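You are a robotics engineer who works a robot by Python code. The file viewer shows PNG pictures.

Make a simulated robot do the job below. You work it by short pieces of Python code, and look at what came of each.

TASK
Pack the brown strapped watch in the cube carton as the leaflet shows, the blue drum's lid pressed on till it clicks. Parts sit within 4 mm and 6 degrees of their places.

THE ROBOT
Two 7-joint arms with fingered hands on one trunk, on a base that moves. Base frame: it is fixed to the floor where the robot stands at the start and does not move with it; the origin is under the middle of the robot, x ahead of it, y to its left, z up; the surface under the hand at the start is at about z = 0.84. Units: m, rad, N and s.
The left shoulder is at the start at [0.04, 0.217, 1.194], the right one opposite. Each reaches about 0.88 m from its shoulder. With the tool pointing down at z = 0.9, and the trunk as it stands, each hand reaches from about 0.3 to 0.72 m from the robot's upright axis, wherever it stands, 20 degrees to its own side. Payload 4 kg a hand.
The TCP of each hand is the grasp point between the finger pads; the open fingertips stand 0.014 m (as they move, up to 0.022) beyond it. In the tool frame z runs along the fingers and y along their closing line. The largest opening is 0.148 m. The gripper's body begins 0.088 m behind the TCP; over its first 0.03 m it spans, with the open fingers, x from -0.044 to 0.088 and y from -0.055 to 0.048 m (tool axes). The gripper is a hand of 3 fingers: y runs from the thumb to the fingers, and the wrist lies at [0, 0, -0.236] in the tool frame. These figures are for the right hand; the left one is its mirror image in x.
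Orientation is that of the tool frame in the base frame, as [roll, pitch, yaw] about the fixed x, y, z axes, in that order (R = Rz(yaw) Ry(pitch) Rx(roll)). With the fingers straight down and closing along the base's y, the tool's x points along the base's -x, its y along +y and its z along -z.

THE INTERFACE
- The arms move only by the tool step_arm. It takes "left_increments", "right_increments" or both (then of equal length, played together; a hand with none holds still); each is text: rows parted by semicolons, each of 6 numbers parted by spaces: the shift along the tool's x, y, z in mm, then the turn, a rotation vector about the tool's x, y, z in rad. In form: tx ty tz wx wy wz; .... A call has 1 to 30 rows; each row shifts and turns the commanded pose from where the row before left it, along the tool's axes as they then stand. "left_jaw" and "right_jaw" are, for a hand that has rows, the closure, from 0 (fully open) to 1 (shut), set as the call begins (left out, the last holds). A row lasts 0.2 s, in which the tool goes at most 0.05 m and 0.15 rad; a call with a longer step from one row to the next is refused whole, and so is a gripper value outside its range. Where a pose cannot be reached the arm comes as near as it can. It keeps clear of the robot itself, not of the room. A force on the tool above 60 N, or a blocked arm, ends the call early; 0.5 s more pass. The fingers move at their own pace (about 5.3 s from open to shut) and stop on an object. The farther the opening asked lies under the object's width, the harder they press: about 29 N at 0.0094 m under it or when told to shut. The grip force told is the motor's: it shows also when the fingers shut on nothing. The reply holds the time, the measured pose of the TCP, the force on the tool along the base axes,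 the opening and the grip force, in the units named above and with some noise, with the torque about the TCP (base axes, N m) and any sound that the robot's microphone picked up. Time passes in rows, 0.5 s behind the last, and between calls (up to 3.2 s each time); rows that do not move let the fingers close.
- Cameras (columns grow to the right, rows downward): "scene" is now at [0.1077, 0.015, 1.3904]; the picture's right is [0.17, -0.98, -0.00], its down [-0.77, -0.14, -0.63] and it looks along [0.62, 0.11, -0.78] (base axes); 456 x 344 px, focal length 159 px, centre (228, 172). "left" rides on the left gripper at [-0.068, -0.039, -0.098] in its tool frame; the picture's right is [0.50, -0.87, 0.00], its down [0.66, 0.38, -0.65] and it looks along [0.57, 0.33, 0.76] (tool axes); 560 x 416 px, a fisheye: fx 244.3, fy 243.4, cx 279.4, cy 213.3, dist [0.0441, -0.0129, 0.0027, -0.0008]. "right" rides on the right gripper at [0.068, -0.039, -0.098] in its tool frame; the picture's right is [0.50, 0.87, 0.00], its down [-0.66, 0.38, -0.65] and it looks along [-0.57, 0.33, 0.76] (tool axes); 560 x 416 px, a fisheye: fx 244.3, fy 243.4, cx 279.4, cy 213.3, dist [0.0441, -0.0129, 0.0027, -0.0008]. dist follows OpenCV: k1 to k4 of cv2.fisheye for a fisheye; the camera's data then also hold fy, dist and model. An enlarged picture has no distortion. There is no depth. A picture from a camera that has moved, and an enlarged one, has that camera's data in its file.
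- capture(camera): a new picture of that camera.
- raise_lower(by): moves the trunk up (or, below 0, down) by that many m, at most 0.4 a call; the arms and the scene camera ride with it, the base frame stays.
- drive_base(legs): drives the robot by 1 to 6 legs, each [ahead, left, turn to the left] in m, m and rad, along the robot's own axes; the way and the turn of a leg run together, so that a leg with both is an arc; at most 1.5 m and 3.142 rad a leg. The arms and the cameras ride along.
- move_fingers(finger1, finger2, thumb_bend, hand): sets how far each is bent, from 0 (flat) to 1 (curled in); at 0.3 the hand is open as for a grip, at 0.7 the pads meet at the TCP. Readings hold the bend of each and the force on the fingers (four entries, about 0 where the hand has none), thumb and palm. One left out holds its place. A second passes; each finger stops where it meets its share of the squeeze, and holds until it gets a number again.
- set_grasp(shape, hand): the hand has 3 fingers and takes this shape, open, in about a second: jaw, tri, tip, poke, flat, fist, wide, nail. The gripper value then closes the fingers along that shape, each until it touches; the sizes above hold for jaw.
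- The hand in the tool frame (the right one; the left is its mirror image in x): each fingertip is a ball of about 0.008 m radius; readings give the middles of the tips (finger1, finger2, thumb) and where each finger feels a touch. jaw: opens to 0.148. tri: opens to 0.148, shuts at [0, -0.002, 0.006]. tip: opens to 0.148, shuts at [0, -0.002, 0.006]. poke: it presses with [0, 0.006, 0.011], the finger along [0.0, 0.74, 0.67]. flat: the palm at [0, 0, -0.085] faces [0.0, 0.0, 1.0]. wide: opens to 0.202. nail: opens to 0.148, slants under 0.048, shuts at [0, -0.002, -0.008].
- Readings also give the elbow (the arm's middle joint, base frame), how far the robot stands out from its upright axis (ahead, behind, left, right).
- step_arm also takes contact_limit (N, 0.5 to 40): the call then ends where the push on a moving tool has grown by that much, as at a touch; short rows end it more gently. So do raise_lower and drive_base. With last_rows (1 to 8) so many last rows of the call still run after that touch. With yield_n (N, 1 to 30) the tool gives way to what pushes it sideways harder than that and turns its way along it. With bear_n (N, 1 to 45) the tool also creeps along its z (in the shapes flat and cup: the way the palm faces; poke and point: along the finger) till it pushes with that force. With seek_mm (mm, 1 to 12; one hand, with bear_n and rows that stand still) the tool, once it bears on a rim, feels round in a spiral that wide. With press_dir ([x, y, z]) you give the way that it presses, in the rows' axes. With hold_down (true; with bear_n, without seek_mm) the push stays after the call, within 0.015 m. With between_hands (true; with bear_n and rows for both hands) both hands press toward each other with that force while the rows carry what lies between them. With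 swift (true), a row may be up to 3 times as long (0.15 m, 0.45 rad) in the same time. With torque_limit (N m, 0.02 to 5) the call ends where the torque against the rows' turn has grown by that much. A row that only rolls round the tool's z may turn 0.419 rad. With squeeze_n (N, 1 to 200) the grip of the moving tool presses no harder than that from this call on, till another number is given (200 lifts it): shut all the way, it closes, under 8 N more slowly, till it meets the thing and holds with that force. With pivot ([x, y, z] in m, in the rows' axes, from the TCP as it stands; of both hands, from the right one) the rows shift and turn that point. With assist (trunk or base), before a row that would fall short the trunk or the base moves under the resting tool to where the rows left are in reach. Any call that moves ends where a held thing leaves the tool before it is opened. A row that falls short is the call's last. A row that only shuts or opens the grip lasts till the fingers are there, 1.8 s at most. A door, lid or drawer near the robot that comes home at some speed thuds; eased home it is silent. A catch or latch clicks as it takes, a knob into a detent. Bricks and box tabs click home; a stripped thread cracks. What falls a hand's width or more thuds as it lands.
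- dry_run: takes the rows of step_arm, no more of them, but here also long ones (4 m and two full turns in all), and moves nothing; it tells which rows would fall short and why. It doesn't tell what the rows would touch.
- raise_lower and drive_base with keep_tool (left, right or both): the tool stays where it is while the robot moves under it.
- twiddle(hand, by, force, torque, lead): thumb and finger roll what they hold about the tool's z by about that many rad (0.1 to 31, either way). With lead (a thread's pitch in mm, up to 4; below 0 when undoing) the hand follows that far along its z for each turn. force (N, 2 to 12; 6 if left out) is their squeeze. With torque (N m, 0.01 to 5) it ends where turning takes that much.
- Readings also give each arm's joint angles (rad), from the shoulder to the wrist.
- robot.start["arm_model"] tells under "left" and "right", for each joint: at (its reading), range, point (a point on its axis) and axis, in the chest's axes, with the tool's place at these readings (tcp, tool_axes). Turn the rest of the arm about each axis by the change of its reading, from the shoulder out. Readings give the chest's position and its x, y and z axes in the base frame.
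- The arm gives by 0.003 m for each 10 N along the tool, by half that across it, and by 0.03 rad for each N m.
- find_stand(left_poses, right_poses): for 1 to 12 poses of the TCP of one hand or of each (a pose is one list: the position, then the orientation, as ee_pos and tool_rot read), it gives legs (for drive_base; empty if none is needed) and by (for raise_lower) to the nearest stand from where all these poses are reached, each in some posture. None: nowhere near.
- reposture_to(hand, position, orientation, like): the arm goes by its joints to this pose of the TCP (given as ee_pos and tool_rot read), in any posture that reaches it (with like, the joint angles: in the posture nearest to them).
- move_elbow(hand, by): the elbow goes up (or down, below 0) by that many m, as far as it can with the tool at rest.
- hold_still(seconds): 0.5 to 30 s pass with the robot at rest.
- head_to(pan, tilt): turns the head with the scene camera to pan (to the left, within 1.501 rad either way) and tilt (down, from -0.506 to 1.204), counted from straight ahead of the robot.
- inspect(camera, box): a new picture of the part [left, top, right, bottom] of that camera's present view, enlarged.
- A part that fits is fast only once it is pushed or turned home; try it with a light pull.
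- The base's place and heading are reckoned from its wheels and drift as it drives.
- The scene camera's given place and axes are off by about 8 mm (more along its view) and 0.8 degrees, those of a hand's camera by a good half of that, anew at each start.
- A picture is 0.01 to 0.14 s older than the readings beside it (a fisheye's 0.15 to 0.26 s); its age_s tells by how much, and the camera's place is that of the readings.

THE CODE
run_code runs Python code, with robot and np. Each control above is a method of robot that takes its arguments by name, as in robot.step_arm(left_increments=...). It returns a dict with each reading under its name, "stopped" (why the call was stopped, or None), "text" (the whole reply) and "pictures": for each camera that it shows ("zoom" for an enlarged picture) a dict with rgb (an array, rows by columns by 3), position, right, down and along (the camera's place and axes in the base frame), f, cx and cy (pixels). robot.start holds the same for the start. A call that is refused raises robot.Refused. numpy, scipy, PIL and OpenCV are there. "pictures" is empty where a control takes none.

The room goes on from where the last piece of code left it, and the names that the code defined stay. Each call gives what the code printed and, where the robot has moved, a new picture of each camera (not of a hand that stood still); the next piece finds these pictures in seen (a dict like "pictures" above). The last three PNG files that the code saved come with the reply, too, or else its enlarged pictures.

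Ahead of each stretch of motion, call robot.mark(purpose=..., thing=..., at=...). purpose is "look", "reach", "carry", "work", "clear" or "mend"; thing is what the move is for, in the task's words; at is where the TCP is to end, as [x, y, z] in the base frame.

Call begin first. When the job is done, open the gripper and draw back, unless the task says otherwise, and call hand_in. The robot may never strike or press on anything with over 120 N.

Request:
begin()

```text
The code runs in /workdir/runs/start0.
clock: 0.0
left_ee_pos: [0.3464, 0.1657, 1.1785]
left_tool_rot: [-3.139, -0.002, -3.14]
left_contact_force: [0.2, 0.4, 0.7]
left_moment: [0.02, -0.03, 0.01]
left_width: 0.1479
left_grip_force: 0.0
left_shape: jaw
left_bend: [0.3, 0.3, 0.3]
left_finger forces: [0.0, 0.1, 0.1, 0.0, 0.0, 0.0]
left_fingertips: [[-0.0713, 0.0411, 0.0062], [0.0707, 0.0413, 0.006], [-0.0007, -0.0819, 0.0056]]
left_joint angles: [1.997, 0.691, -1.293, 2.112, -1.85, 2.33, -0.883]
left_elbow: [0.3087, 0.4266, 1.3263]
right_ee_pos: [0.4421, -0.0909, 1.1425]
right_tool_rot: [3.14, -0.001, 3.139]
right_contact_force: [-0.9, -0.5, 0.4]
right_moment: [-0.01, -0.02, -0.01]
right_width: 0.1476
right_grip_force: 0.0
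right_shape: jaw
right_bend: [0.3, 0.3, 0.3]
right_finger forces: [0.0, 0.0, 0.0, 0.1, 0.0, 0.0]
right_fingertips: [[0.0707, 0.041, 0.0058], [-0.0706, 0.0414, 0.0066], [0.0006, -0.0808, 0.006]]
right_joint angles: [1.941, 0.463, -1.473, 1.78, -1.951, 2.178, 2.178]
right_elbow: [0.3569, -0.3524, 1.3206]
trunk travel left (down, up): [-0.365, 0.141]
robot x, y, heading: [-0.0014, 0.0032, 0.002]
stands out: [0.526, 0.276, 0.498, 0.415]
chest position: [0.0056, 0.0001, 1.1927]
chest axes: [[1.0, 0.0, -0.0043], [0.0, 1.0, -0.0004], [0.0043, 0.0004, 1.0]]
head pan, tilt: [0.175, 0.885]
at 0 s; pictures: scene, right, left
```

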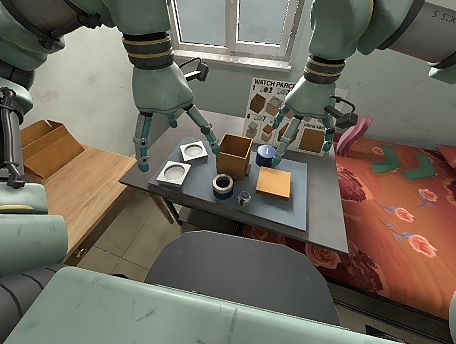

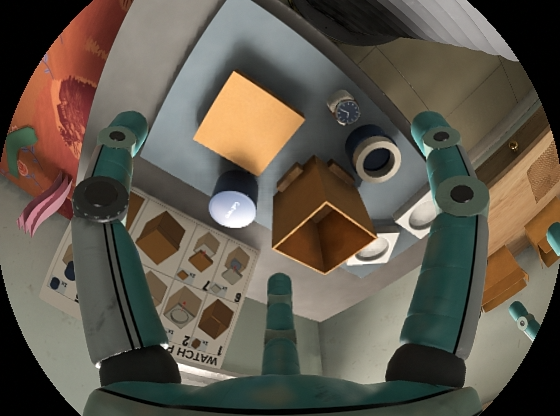

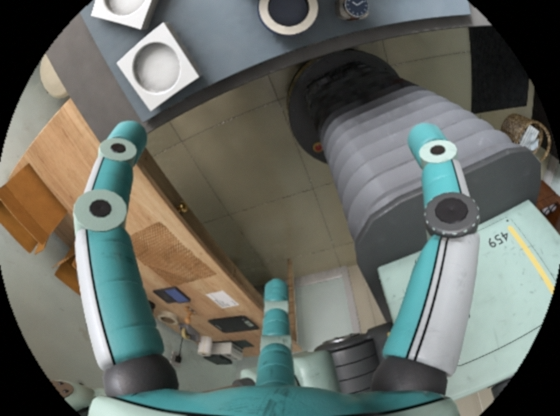

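```python
from PIL import Image
print(robot.start.keys())
print({k:{a:b for a,b in v.items() if a!='rgb'} for k,v in robot.start['pictures'].items()})
def zoom(cam,box,name=None):
    r=robot.inspect(camera=cam,box=box)
    p=r['pictures']['zoom']
    if name: Image.fromarray(p['rgb']).save(name)
    return p
z1=zoom('scene',[240,70,340,160],'a.png')
z2=zoom('scene',[150,120,310,230],'b.png')
z3=zoom('right',[40,180,280,380],'c.png')
print(z1['rgb'].shape,{a:b for a,b in z1.items() if a!='rgb'})
print(robot.start['arm_model'])
```

```text
dict_keys(['stopped', 'text', 'clock', 'left_ee_pos', 'left_tool_rot', 'left_contact_force', 'left_moment', 'left_width', 'left_grip_force', 'left_shape', 'left_bend', 'left_finger forces', 'left_fingertips', 'left_joint angles', 'left_elbow', 'right_ee_pos', 'right_tool_rot', 'right_contact_force', 'right_moment', 'right_width', 'right_grip_force', 'right_shape', 'right_bend', 'right_finger forces', 'right_fingertips', 'right_joint angles', 'right_elbow', 'trunk travel left (down, up)', 'robot x, y, heading', 'stands out', 'chest position', 'chest axes', 'head pan, tilt', 'pictures', 'arm_model'])
{'scene': {'position': array([0.1077, 0.015 , 1.3904]), 'right': array([ 1.742e-01, -9.847e-01, -4.000e-04]), 'down': array([-0.7652, -0.1351, -0.6295]), 'along': array([ 0.6198,  0.11  , -0.777 ]), 'f': 159.0, 'cx': 228.0, 'cy': 172.0, 'age_s': 0.111}, 'right': {'position': array([ 0.375 , -0.1317,  1.2405]), 'right': array([-4.976e-01,  8.674e-01,  7.000e-04]), 'down': array([0.6568, 0.3763, 0.6536]), 'along': array([ 0.5666,  0.3257, -0.7568]), 'f': 244.3, 'cx': 279.4, 'cy': 213.3, 'fy': 243.4, 'dist': array([ 0.0441, -0.0129,  0.0027, -0.0008]), 'model': 'fisheye', 'age_s': 0.247}, 'left': {'position': array([0.4128, 0.1266, 1.2759]), 'right':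 array([-0.4992, -0.8665,  0.0022]), 'down': array([-0.6545,  0.3787,  0.6545]), 'along': array([-0.5679,  0.3252, -0.7561]), 'f': 244.3, 'cx': 279.4, 'cy': 213.3, 'fy': 243.4, 'dist': array([ 0.0441, -0.0129,  0.0027, -0.0008]), 'model': 'fisheye', 'age_s': 0.205}}
(344, 456, 3) {'position': array([0.1077, 0.015 , 1.3904]), 'right': array([ 1.742e-01, -9.847e-01, -4.000e-04]), 'down': array([-0.7652, -0.1351, -0.6295]), 'along': array([ 0.6198,  0.11  , -0.777 ]), 'f': 607.7, 'cx': -9.0, 'cy': 389.9, 'age_s': 0.111}
{'left': {'at': [1.99718, 0.69185, -1.29399, 2.11132, -1.85022, 2.33036, -0.88331], 'range': [[-1.15192, 2.96706], [-0.40143, 2.56563], [-2.56563, 2.56563], [0.03491, 2.51327], [-2.86234, 2.86234], [-2.86234, 2.86234], [-3.00197, 3.00197]], 'point': [[0.0348, 0.1459, 0.001], [0.0348, 0.2161, 0.0011], [0.1115, 0.286, 0.0363], [0.3037, 0.4268, 0.1338], [0.3304, 0.3461, 0.1736], [0.3342, 0.1641, 0.224], [0.3346, 0.1641, 0.169]], 'axis': [[0.0, -1.0, -0.0004], [-0.4176, -0.0004, 0.9086], [-0.6998, -0.6378, -0.3218], [0.5601, -0.2102, -0.8013], [-0.0201, 0.9635, -0.2668], [0.5455, 0.6699, 0.5036], [-0.0068, 0.0005, 1.0]], 'slides': [False, False, False, False, False, False, False], 'tcp': [0.3358, 0.164, -0.0117], 'tool_axes': [[-1.0, -0.0009, -0.0068], [-0.0008, 1.0, -0.0005], [0.0068, -0.0005, -1.0]]}, 'right': {'at': [1.94116, 0.46269, -1.47288, 1.78076, -1.95128, 2.17747, 2.17887], 'range': [[-1.15192, 2.96706], [-0.40143, 2.56563], [-2.56563, 2.56563], [0.03491, 2.51327], [-2.86234, 2.86234], [-2.86234, 2.86234], [-3.00197, 3.00197]], 'point': [[0.0348, -0.1469, 0.0009], [0.0348, -0.217, 0.0009], [0.1261, -0.2659, 0.0368], [0.3503, -0.3533, 0.1281], [0.3946, -0.2752, 0.1553], [0.4316, -0.0931, 0.1893], [0.4319, -0.093, 0.1343]], 'axis': [[0.0, -1.0, -0.0004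], [0.3659, 0.0004, -0.9306], [0.8328, -0.4465, 0.3273], [-0.4048, -0.0878, 0.9102], [0.1958, 0.964, 0.1801], [-0.49, 0.7123, -0.5025], [0.0069, 0.0015, -1.0]], 'slides': [False, False, False, False, False, False, False], 'tcp': [0.4332, -0.0928, -0.0464], 'tool_axes': [[-1.0, 0.0017, -0.0069], [0.0017, 1.0, 0.0015], [0.0069, 0.0015, -1.0]]}}
at 0 s; pictures: a.png, b.png, c.png
```

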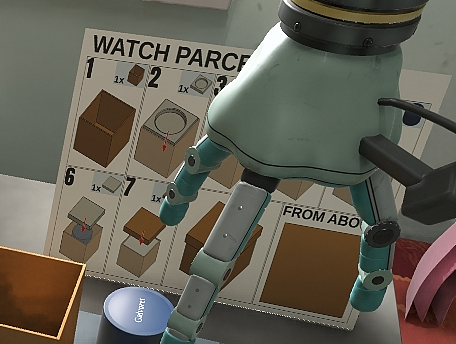

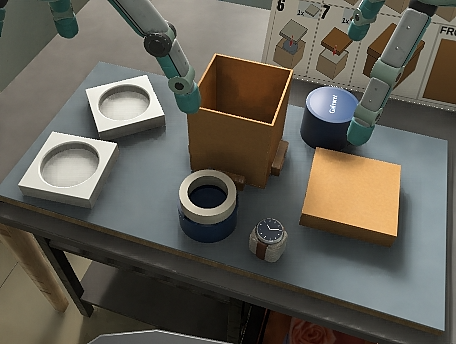

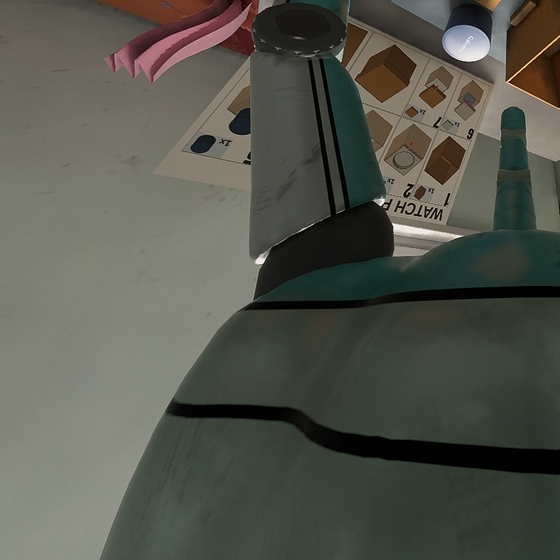

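```python
z1=zoom('scene',[246,78,296,116],'a.png')
z2=zoom('scene',[246,104,296,142],'b.png')
z3=zoom('right',[130,200,260,350],'c.png')
for n in 'abc':
    im=Image.open(n+'.png'); im.resize((im.width*2,im.height*2),Image.LANCZOS).save(n+'.png')
```

```text
at 0 s; pictures: a.png, b.png, c.png
```

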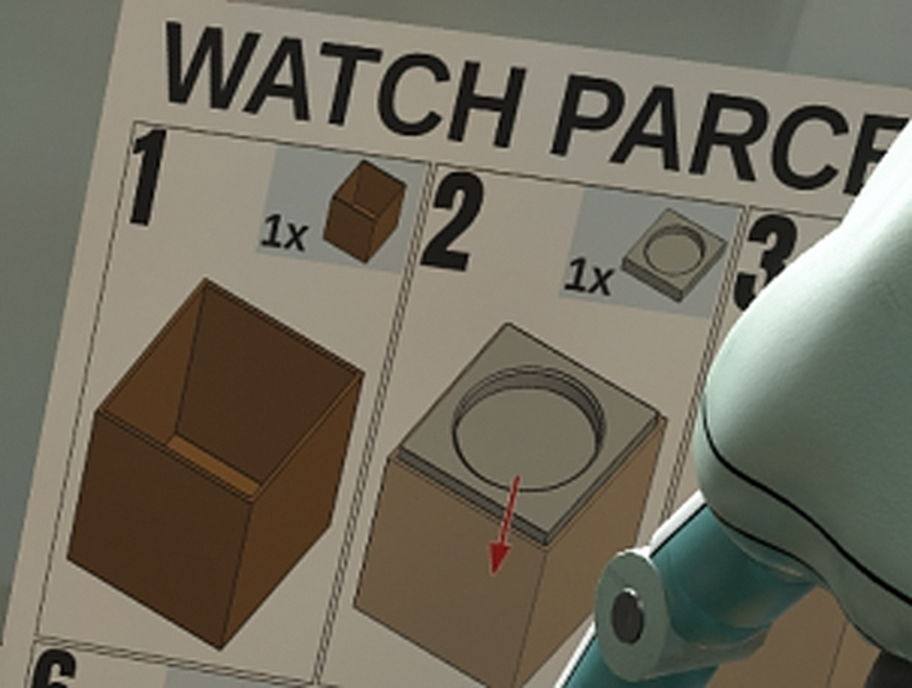

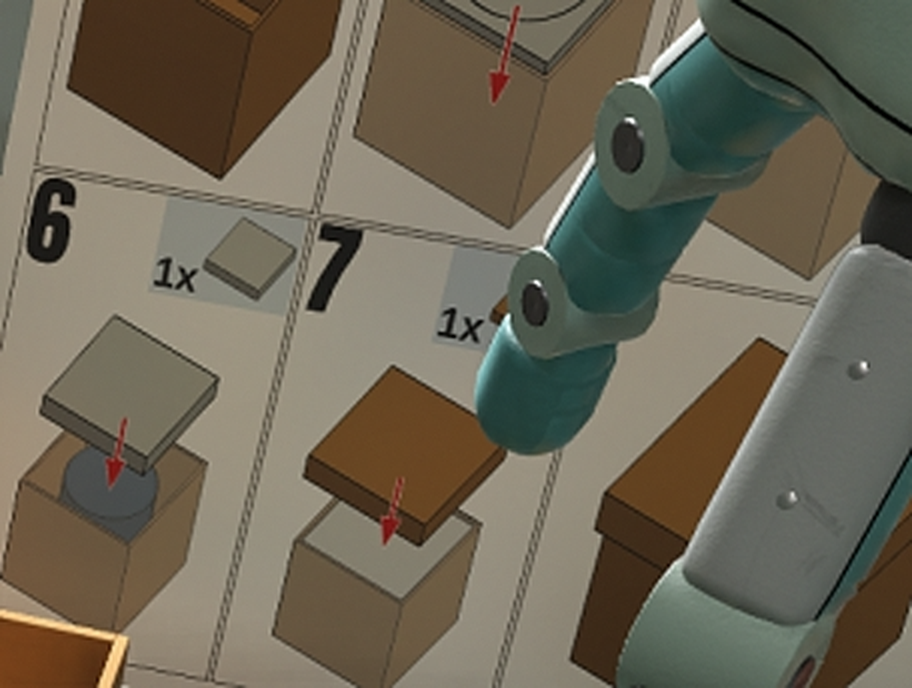

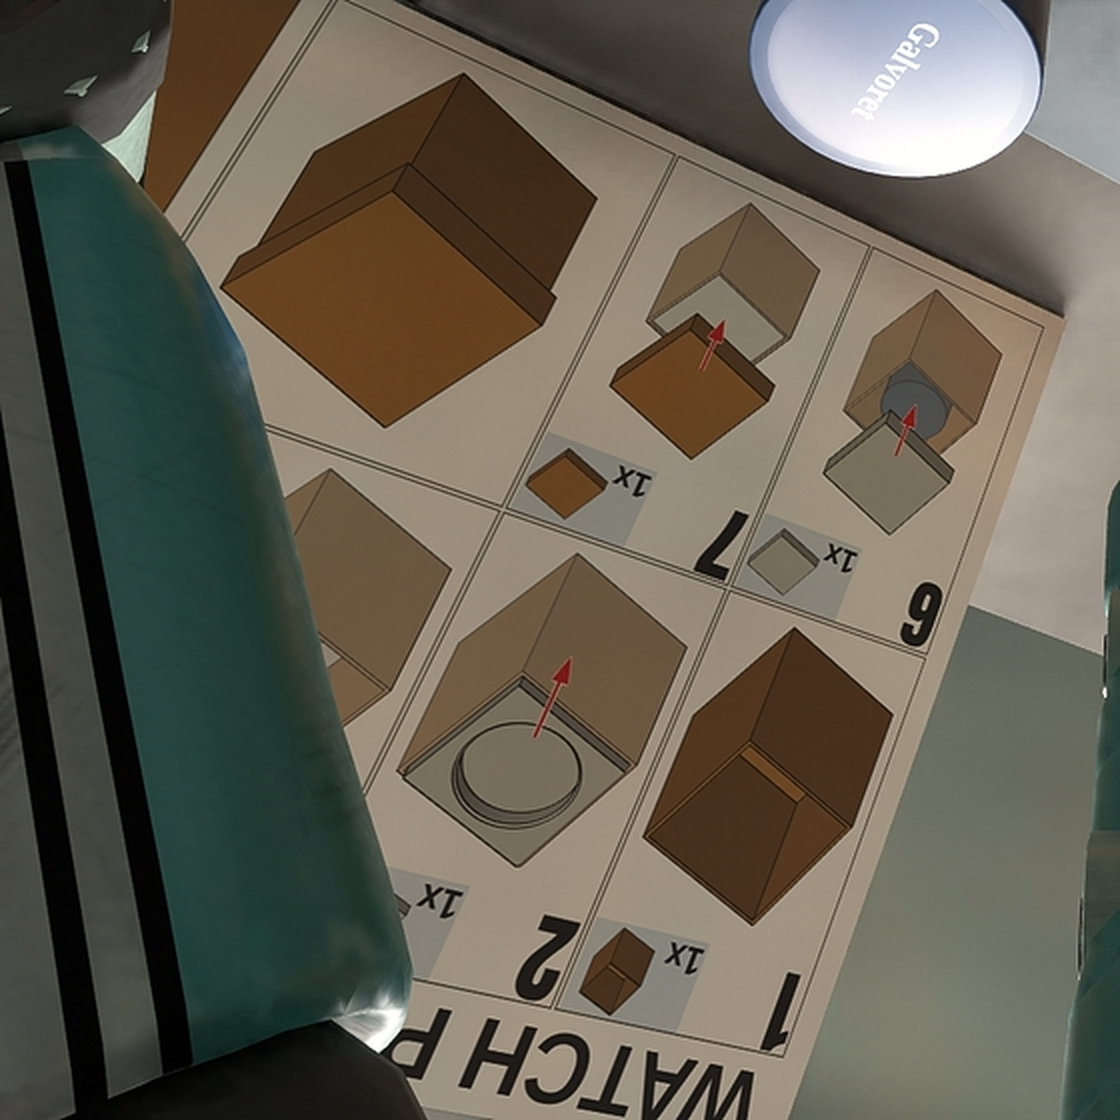

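```python
def up(n,k=2):
    im=Image.open(n); im.resize((int(im.width*k),int(im.height*k)),Image.LANCZOS).save(n)
Z={}
Z['foams']=zoom('scene',[150,135,222,191],'a.png')
Z['drum']=zoom('scene',[205,168,262,211],'b.png')
Z['cart']=zoom('scene',[208,128,288,188],'c.png')
for n in 'abc': up(n+'.png',2.5)
```

```text
at 0 s; pictures: a.png, b.png, c.png
```

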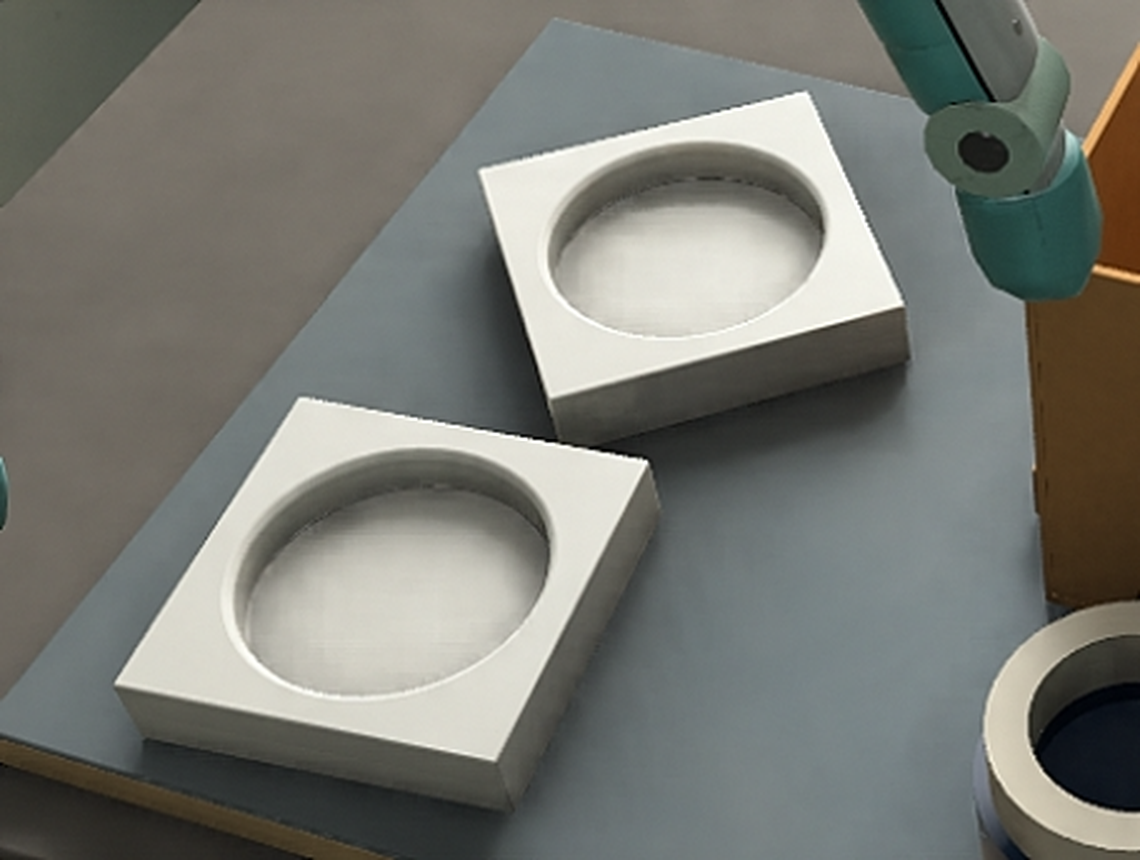

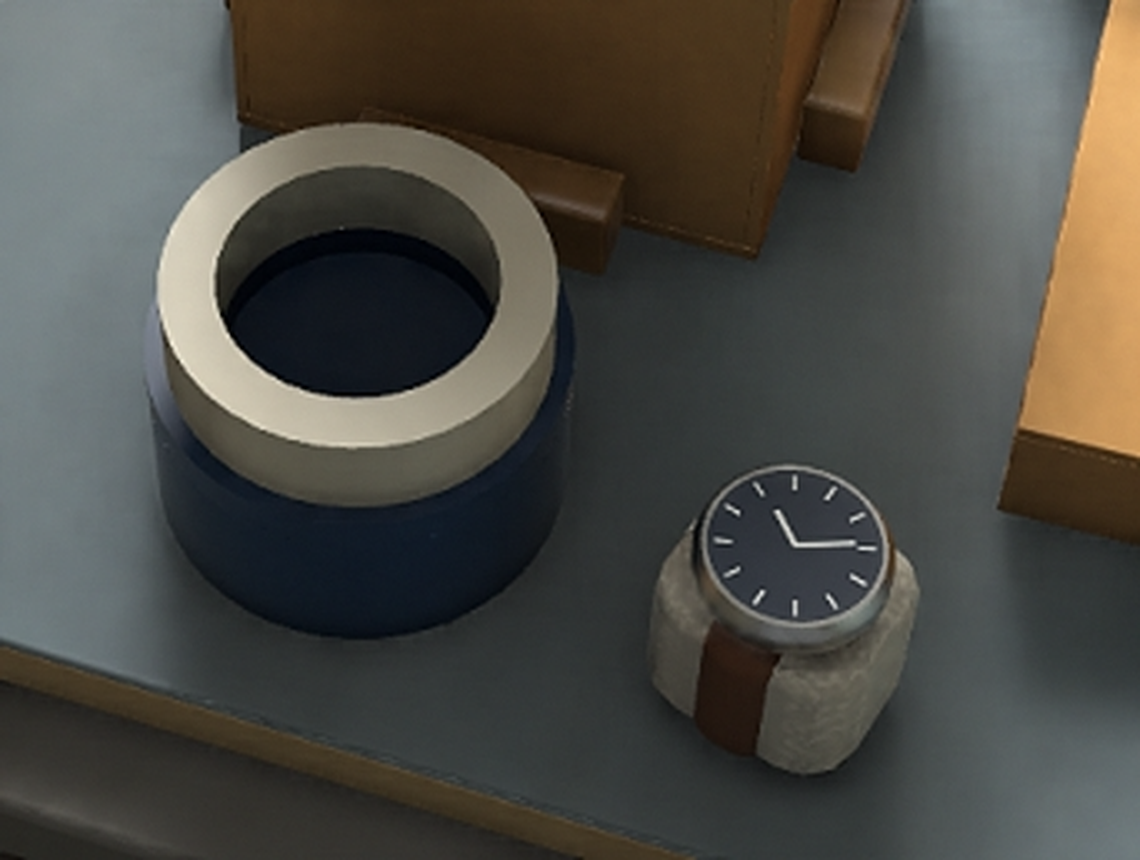

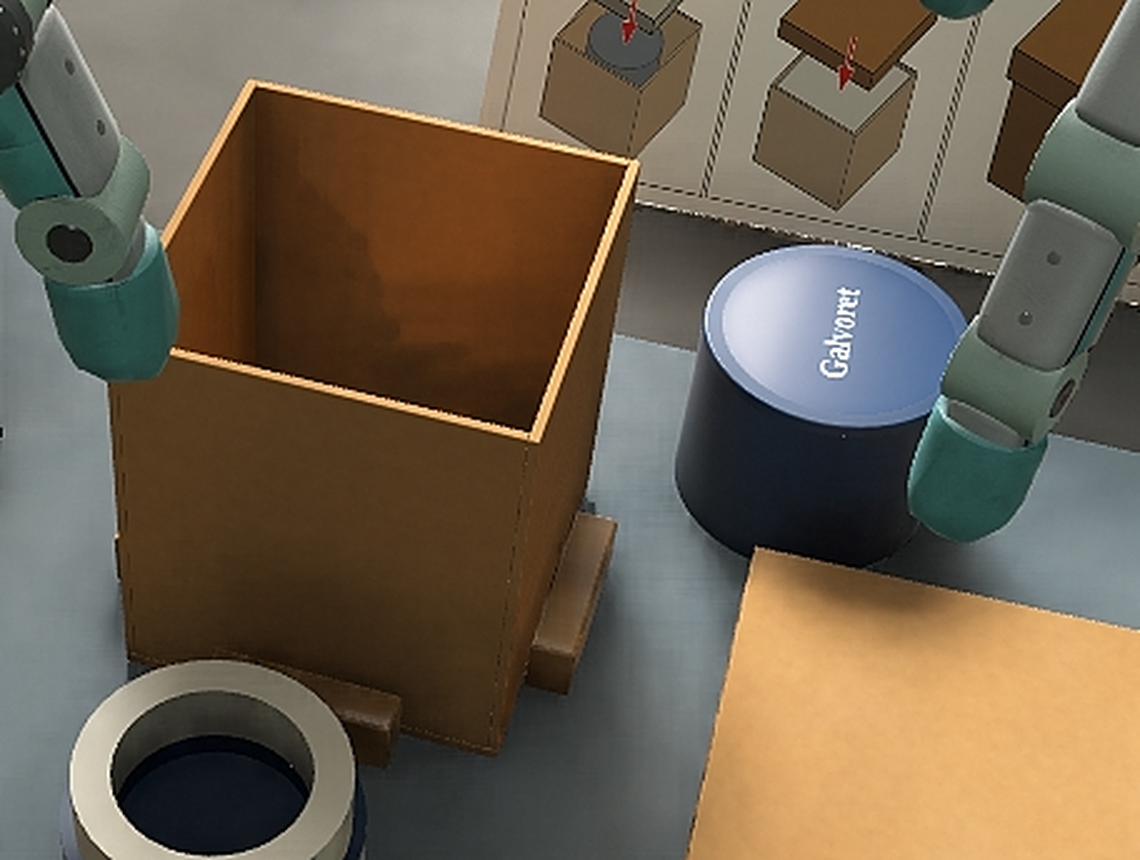

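```python
Z['l5']=zoom('right',[35,215,105,325],'a.png')
Z['l6']=zoom('scene',[285,80,345,158],'b.png')
Z['rparts']=zoom('right',[255,80,415,280],'c.png')
for n in 'abc': up(n+'.png',2)
```

```text
at 0 s; pictures: a.png, b.png, c.png
```

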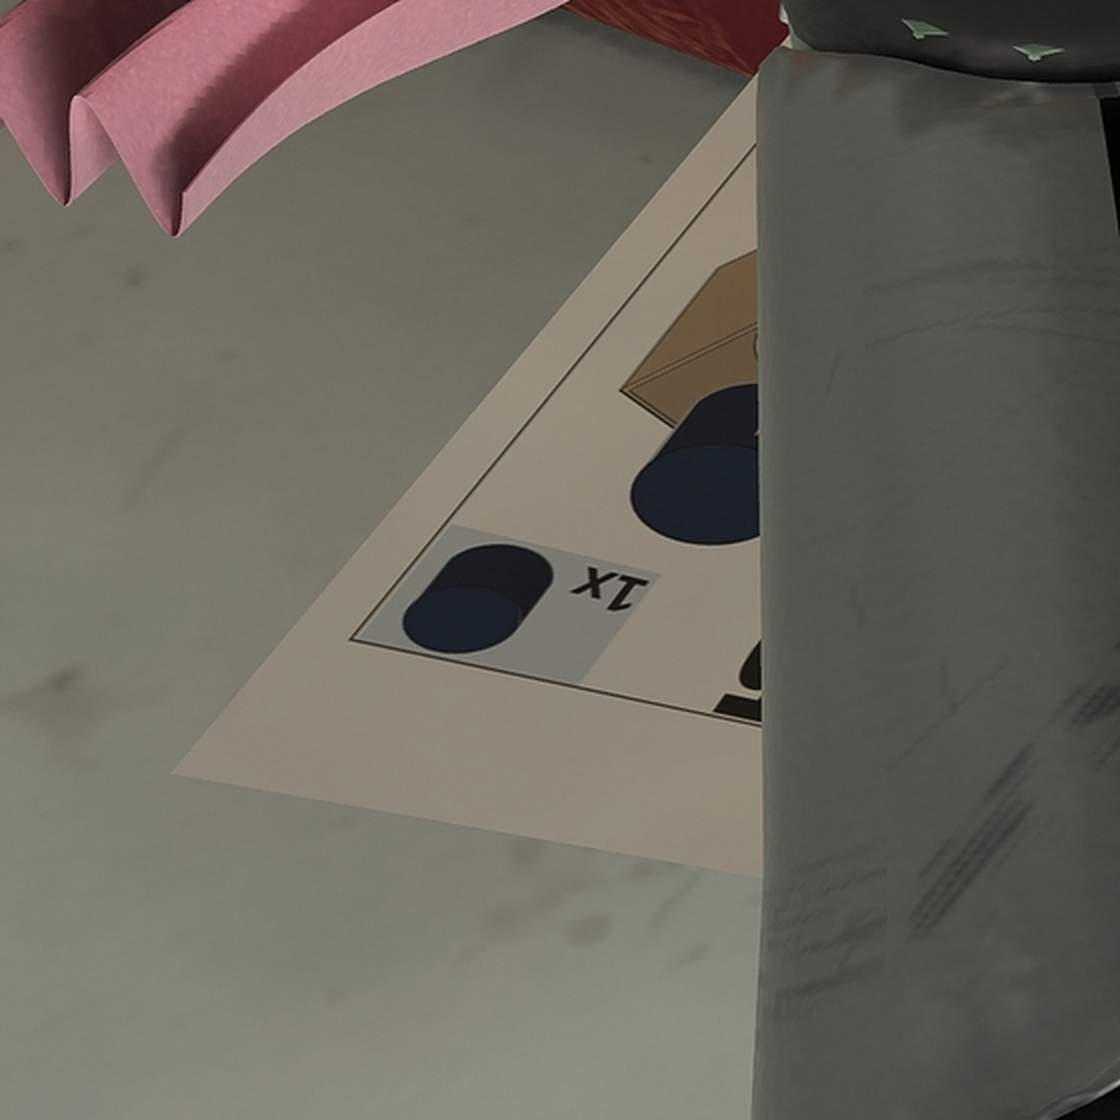

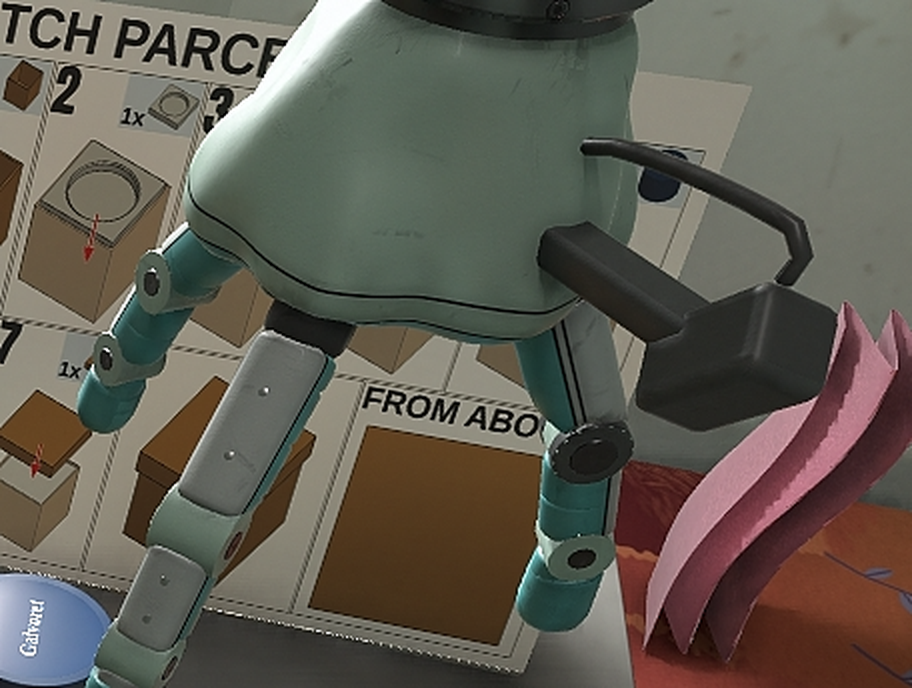

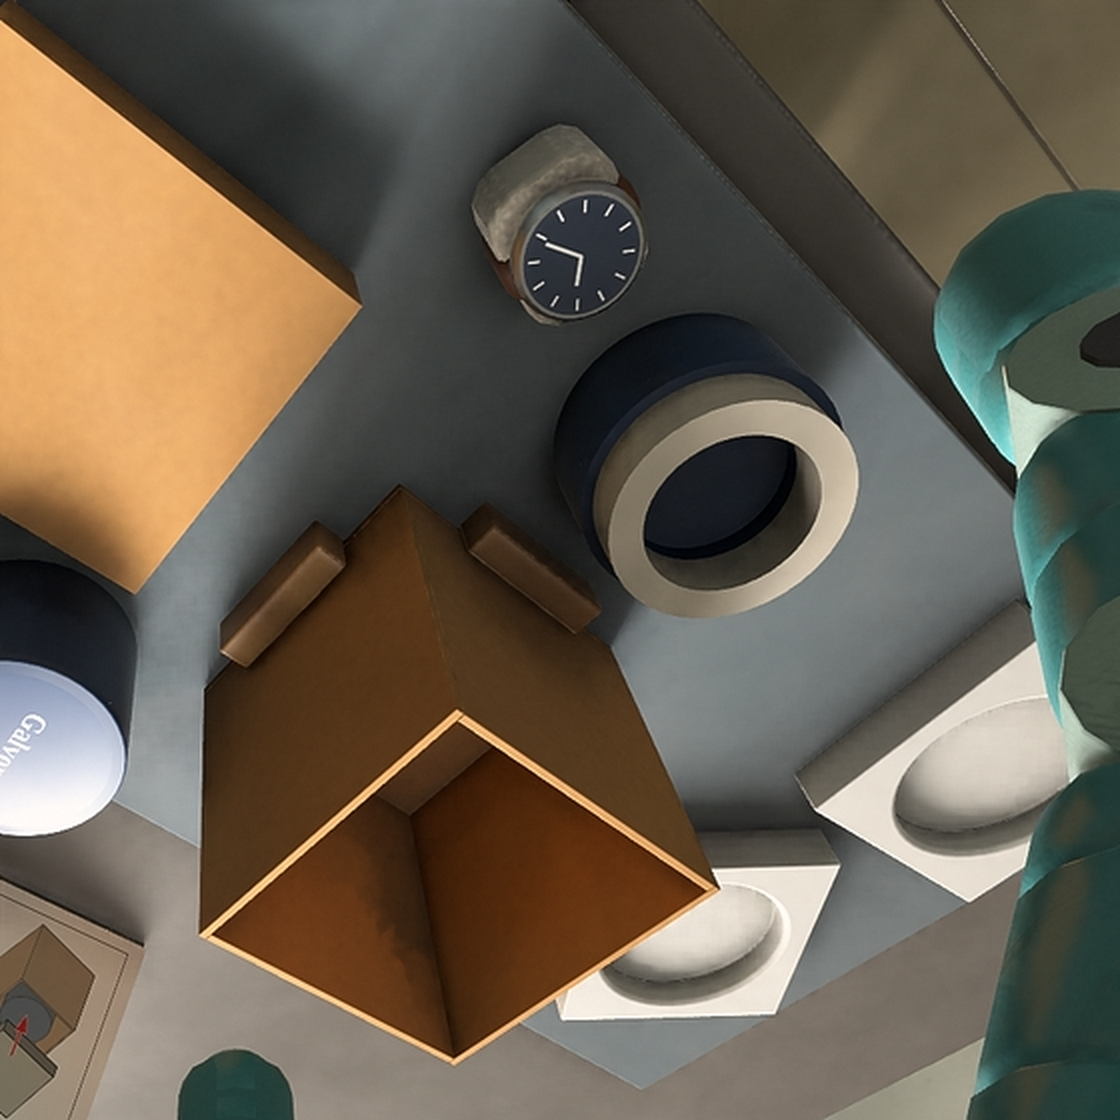

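```python
import cv2
from scipy.spatial.transform import Rotation as Rot, Slerp
from scipy.optimize import least_squares
np.set_printoptions(precision=4,suppress=True,linewidth=160)
def ray(p,u,v,k=1):
    u=(u+0.5)/k-0.5; v=(v+0.5)/k-0.5
    if p.get('model')=='fisheye':
        K=np.array([[p['f'],0,p['cx']],[0,p['fy'],p['cy']],[0,0,1]])
        x,y=cv2.fisheye.undistortPoints(np.array([[[u,v]]],float),K,np.array(p['dist']))[0,0]
    else:
        x=(u-p['cx'])/p['f']; y=(v-p['cy'])/p.get('fy',p['f'])
    d=p['right']*x+p['down']*y+p['along']
    return np.array(p['position']),d/np.linalg.norm(d)
def onz(p,u,v,z,k=1):
    o,d=ray(p,u,v,k); return o+d*(z-o[2])/d[2]
def tri(*rs):
    A=np.zeros((3,3));b=np.zeros(3)
    for o,d in rs:
        M=np.eye(3)-np.outer(d,d);A+=M;b+=M@o
    x=np.linalg.solve(A,b)
    return x,[round(1000*np.linalg.norm(np.cross(x-o,d)),1) for o,d in rs]
def proj(p,X,k=1):
    X=np.atleast_2d(X)-p['position']
    c=np.stack([X@p['right'],X@p['down'],X@p['along']],1)
    if p.get('model')=='fisheye':
        r=np.hypot(c[:,0],c[:,1]);th=np.arctan2(r,c[:,2]);d=p['dist']
        td=th*(1+d[0]*th**2+d[1]*th**4+d[2]*th**6+d[3]*th**8)
        uv=np.stack([p['cx']+p['f']*td*c[:,0]/r,p['cy']+p['fy']*td*c[:,1]/r],1)
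    else:
        uv=np.stack([p['cx']+p['f']*c[:,0]/c[:,2],p['cy']+p.get('fy',p['f'])*c[:,1]/c[:,2]],1)
    return (uv+0.5)*k-0.5
S=Z['cart'];Rr=Z['rparts']
print({a:b for a,b in Rr.items() if a!='rgb'})
for n,a,b in [('FL',(250,80),(454,1064)),('FR',(639,161),(200,936)),('NR',(538,441),(459,711)),('NRb',(498,755),(400,485)),('NLb',(128,658),(612,646)),('lidFL',(756,548),(136,594))]:
    print(n,tri(ray(S,*a,2.5),ray(Rr,*b,2)))
S=Z['drum']
for n,a,b in [('watch',(796,544),(581,258)),('lidNL',(1018,429),(361,306)),('drumc',(358,280),(733,511))]:
    print(n,tri(ray(S,*a,2.5),ray(Rr,*b,2)))
S=Z['foams']
for n,a,b in [('A FR',(648,460),(815,808)),('A FL',(300,397),(970,900)),('A FRb',(661,512),(796,775)),('B NL',(551,399),(840,866)),('B FL',(478,170),(775,1014)),('B FR',(807,92),(561,1019))]:
    print(n,tri(ray(S,*a,2.5),ray(Rr,*b,2)))
Z['lfoam']=zoom('left',[85,0,215,125],'a.png')
Z['ldrum']=zoom('left',[250,0,380,60],'b.png')
Z['rlid']=zoom('right',[180,65,320,240],'c.png')
for n in 'abc': up(n+'.png',2)
```

```text
{'position': array([ 0.375 , -0.1317,  1.2405]), 'right': array([-0.4976,  0.8674,  0.0007]), 'down': array([0.6568, 0.3763, 0.6536]), 'along': array([ 0.5666,  0.3257, -0.7568]), 'f': 570.9, 'cx': 116.9, 'cy': 383.2, 'age_s': 0.247}
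FL (array([0.6469, 0.1216, 0.9813]), [np.float64(8.0), np.float64(8.0)])
FR (array([0.6381, 0.0067, 0.9742]), [np.float64(7.8), np.float64(7.8)])
NR (array([0.5161, 0.0241, 0.9763]), [np.float64(5.2), np.float64(5.2)])
NRb (array([0.5194, 0.0245, 0.8329]), [np.float64(3.8), np.float64(3.8)])
NLb (array([0.5322, 0.1419, 0.8402]), [np.float64(4.5), np.float64(4.5)])
lidFL (array([ 0.603 , -0.0466,  0.85  ]), [np.float64(4.9), np.float64(4.9)])
watch (array([0.415 , 0.0087, 0.8865]), [np.float64(2.2), np.float64(2.2)])
lidNL (array([ 0.4658, -0.0322,  0.8582]), [np.float64(2.1), np.float64(2.1)])
drumc (array([0.4479, 0.0964, 0.9042]), [np.float64(3.1), np.float64(3.1)])
A FR (array([0.5415, 0.2591, 0.8683]), [np.float64(5.1), np.float64(5.1)])
A FL (array([0.5451, 0.3656, 0.8713]), [np.float64(5.2), np.float64(5.2)])
A FRb (array([0.5418, 0.2597, 0.8451]), [np.float64(5.4), np.float64(5.4)])
B NL (array([0.5592, 0.2943, 0.8702]), [np.float64(6.2), np.float64(6.2)])
B FL (array([0.651 , 0.3511, 0.8709]), [np.float64(7.0), np.float64(7.0)])
B FR (array([0.7112, 0.2603, 0.8676]), [np.float64(8.0), np.float64(8.0)])
at 0 s; pictures: a.png, b.png, c.png
```

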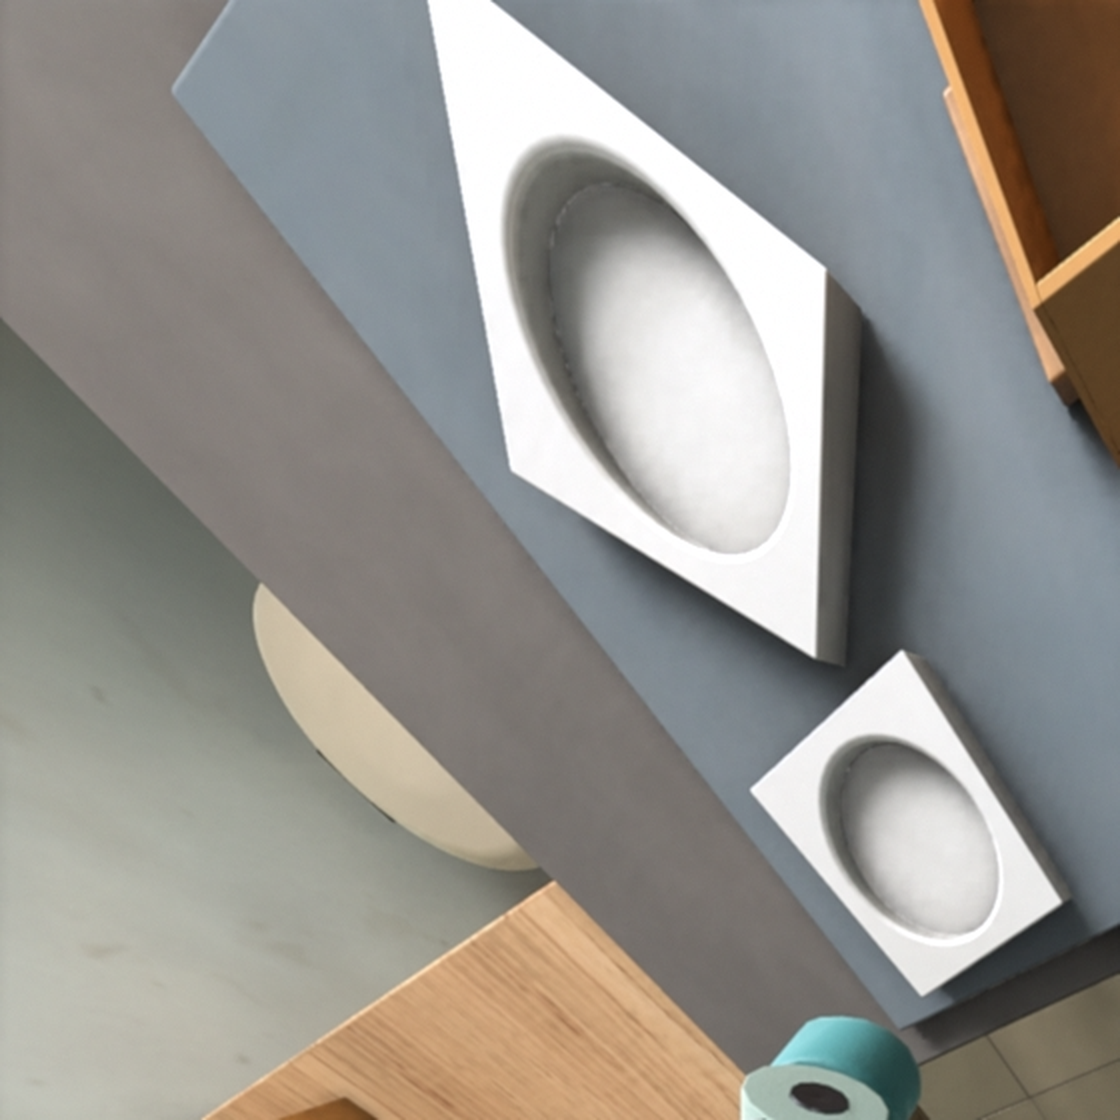

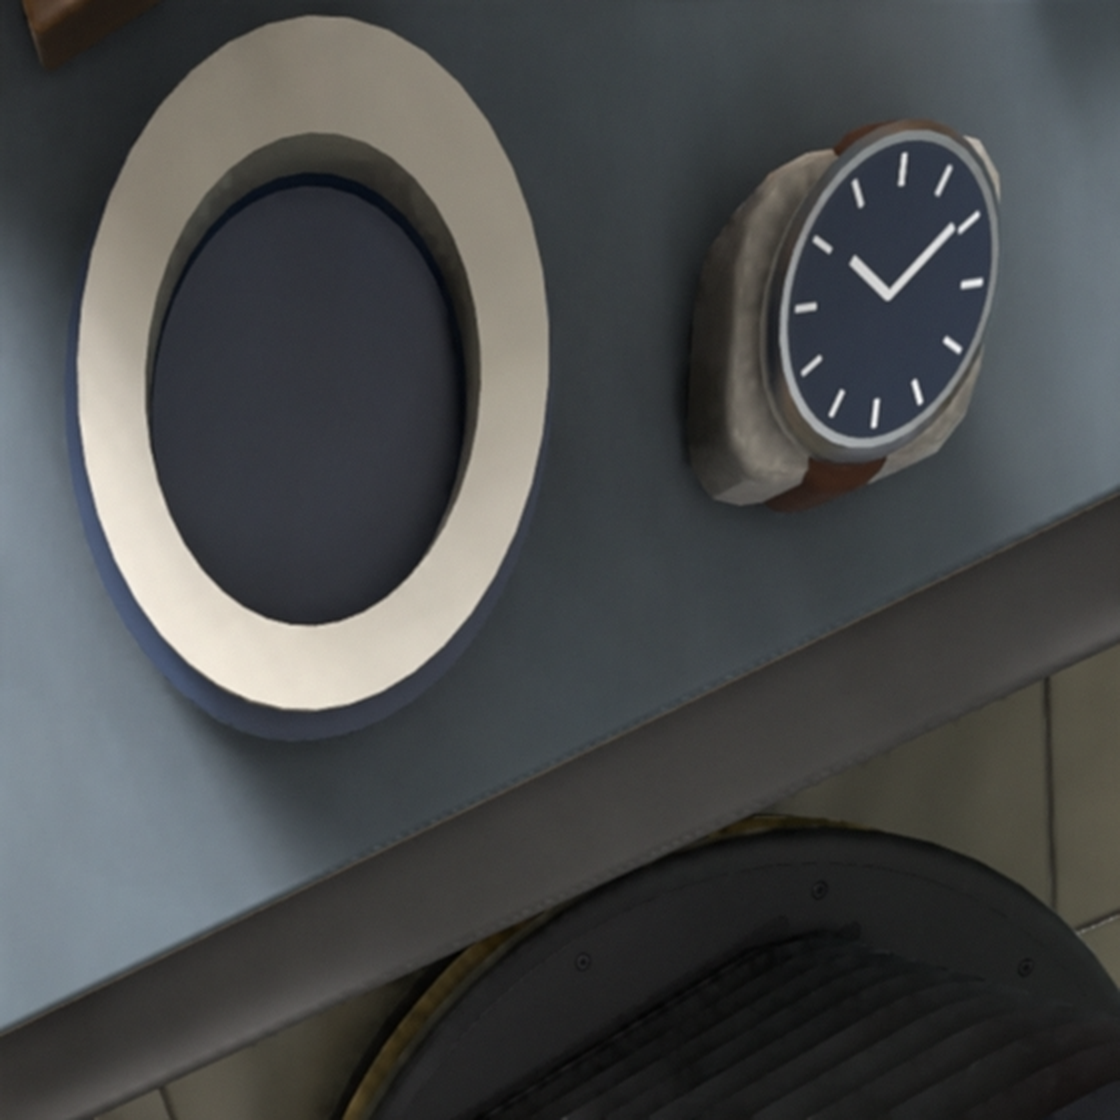

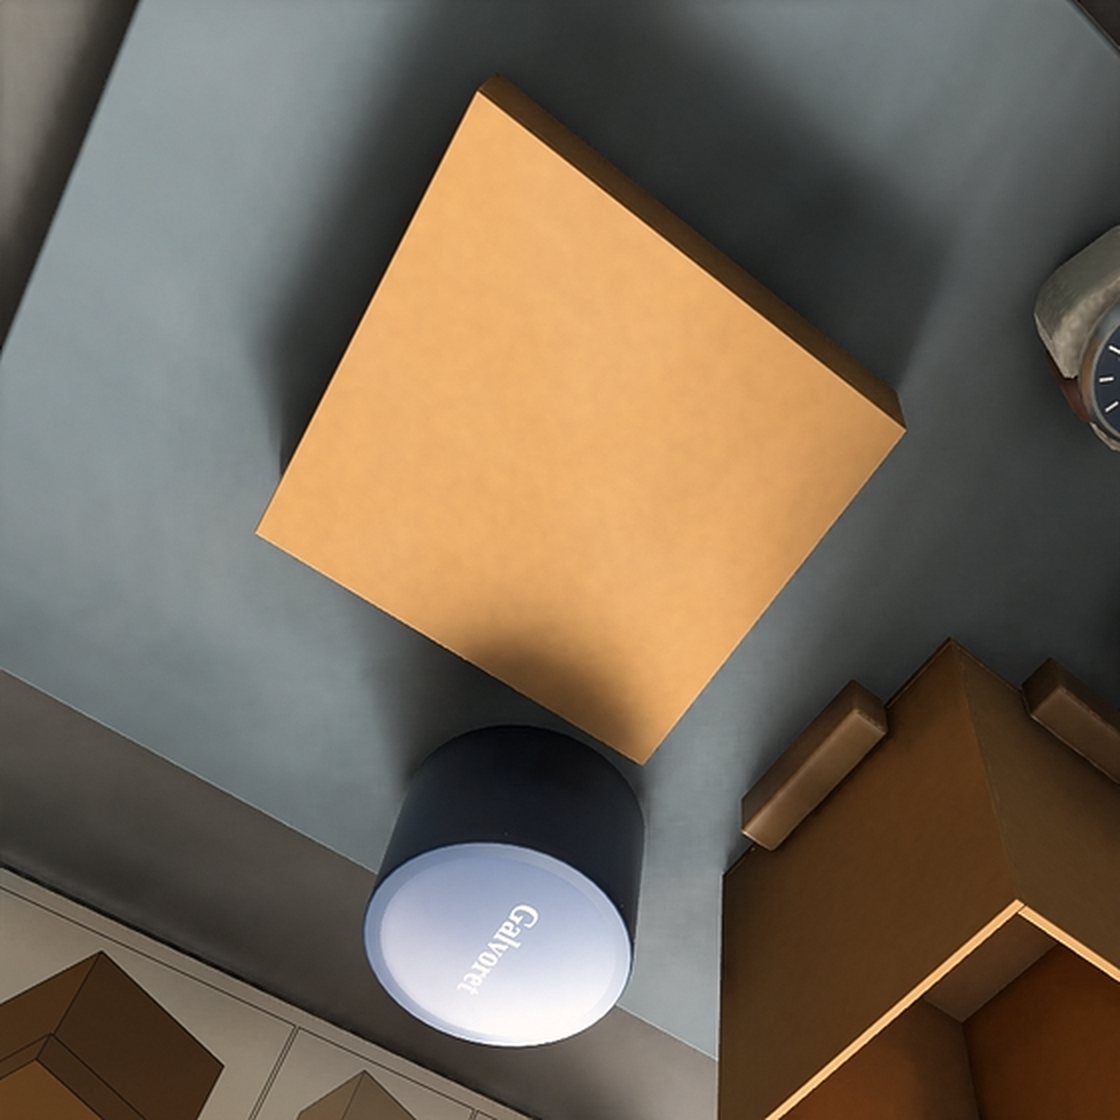

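```python
Z['slid']=zoom('scene',[245,140,305,202],'a.png'); up('a.png',2.5)
for k,c in dict(foams='scene',drum='scene',cart='scene',slid='scene',rparts='right',rlid='right',lfoam='left',ldrum='left').items(): Z[k]['cam']=c
CAL={'scene':np.zeros(6),'left':np.zeros(6),'right':np.zeros(6)}
def corr(p,cal=None):
    c=(cal or CAL)[p['cam']]
    R=np.stack([p['right'],p['down'],p['along']],1)
    U,_,Vt=np.linalg.svd(R);R=U@Vt
    q=dict(p);q['position']=p['position']+R@c[:3]
    R2=R@Rot.from_rotvec(c[3:]).as_matrix()
    q['right'],q['down'],q['along']=R2.T
    return q
Z['stipL']=zoom('scene',[125,105,230,184],'b.png'); up('b.png',2.5)
Z['stipR']=zoom('scene',[262,105,345,168],'c.png'); up('c.png',2.5)
Z['stipL']['cam']=Z['stipR']['cam']='scene'
```

```text
at 0 s; pictures: a.png, b.png, c.png
```

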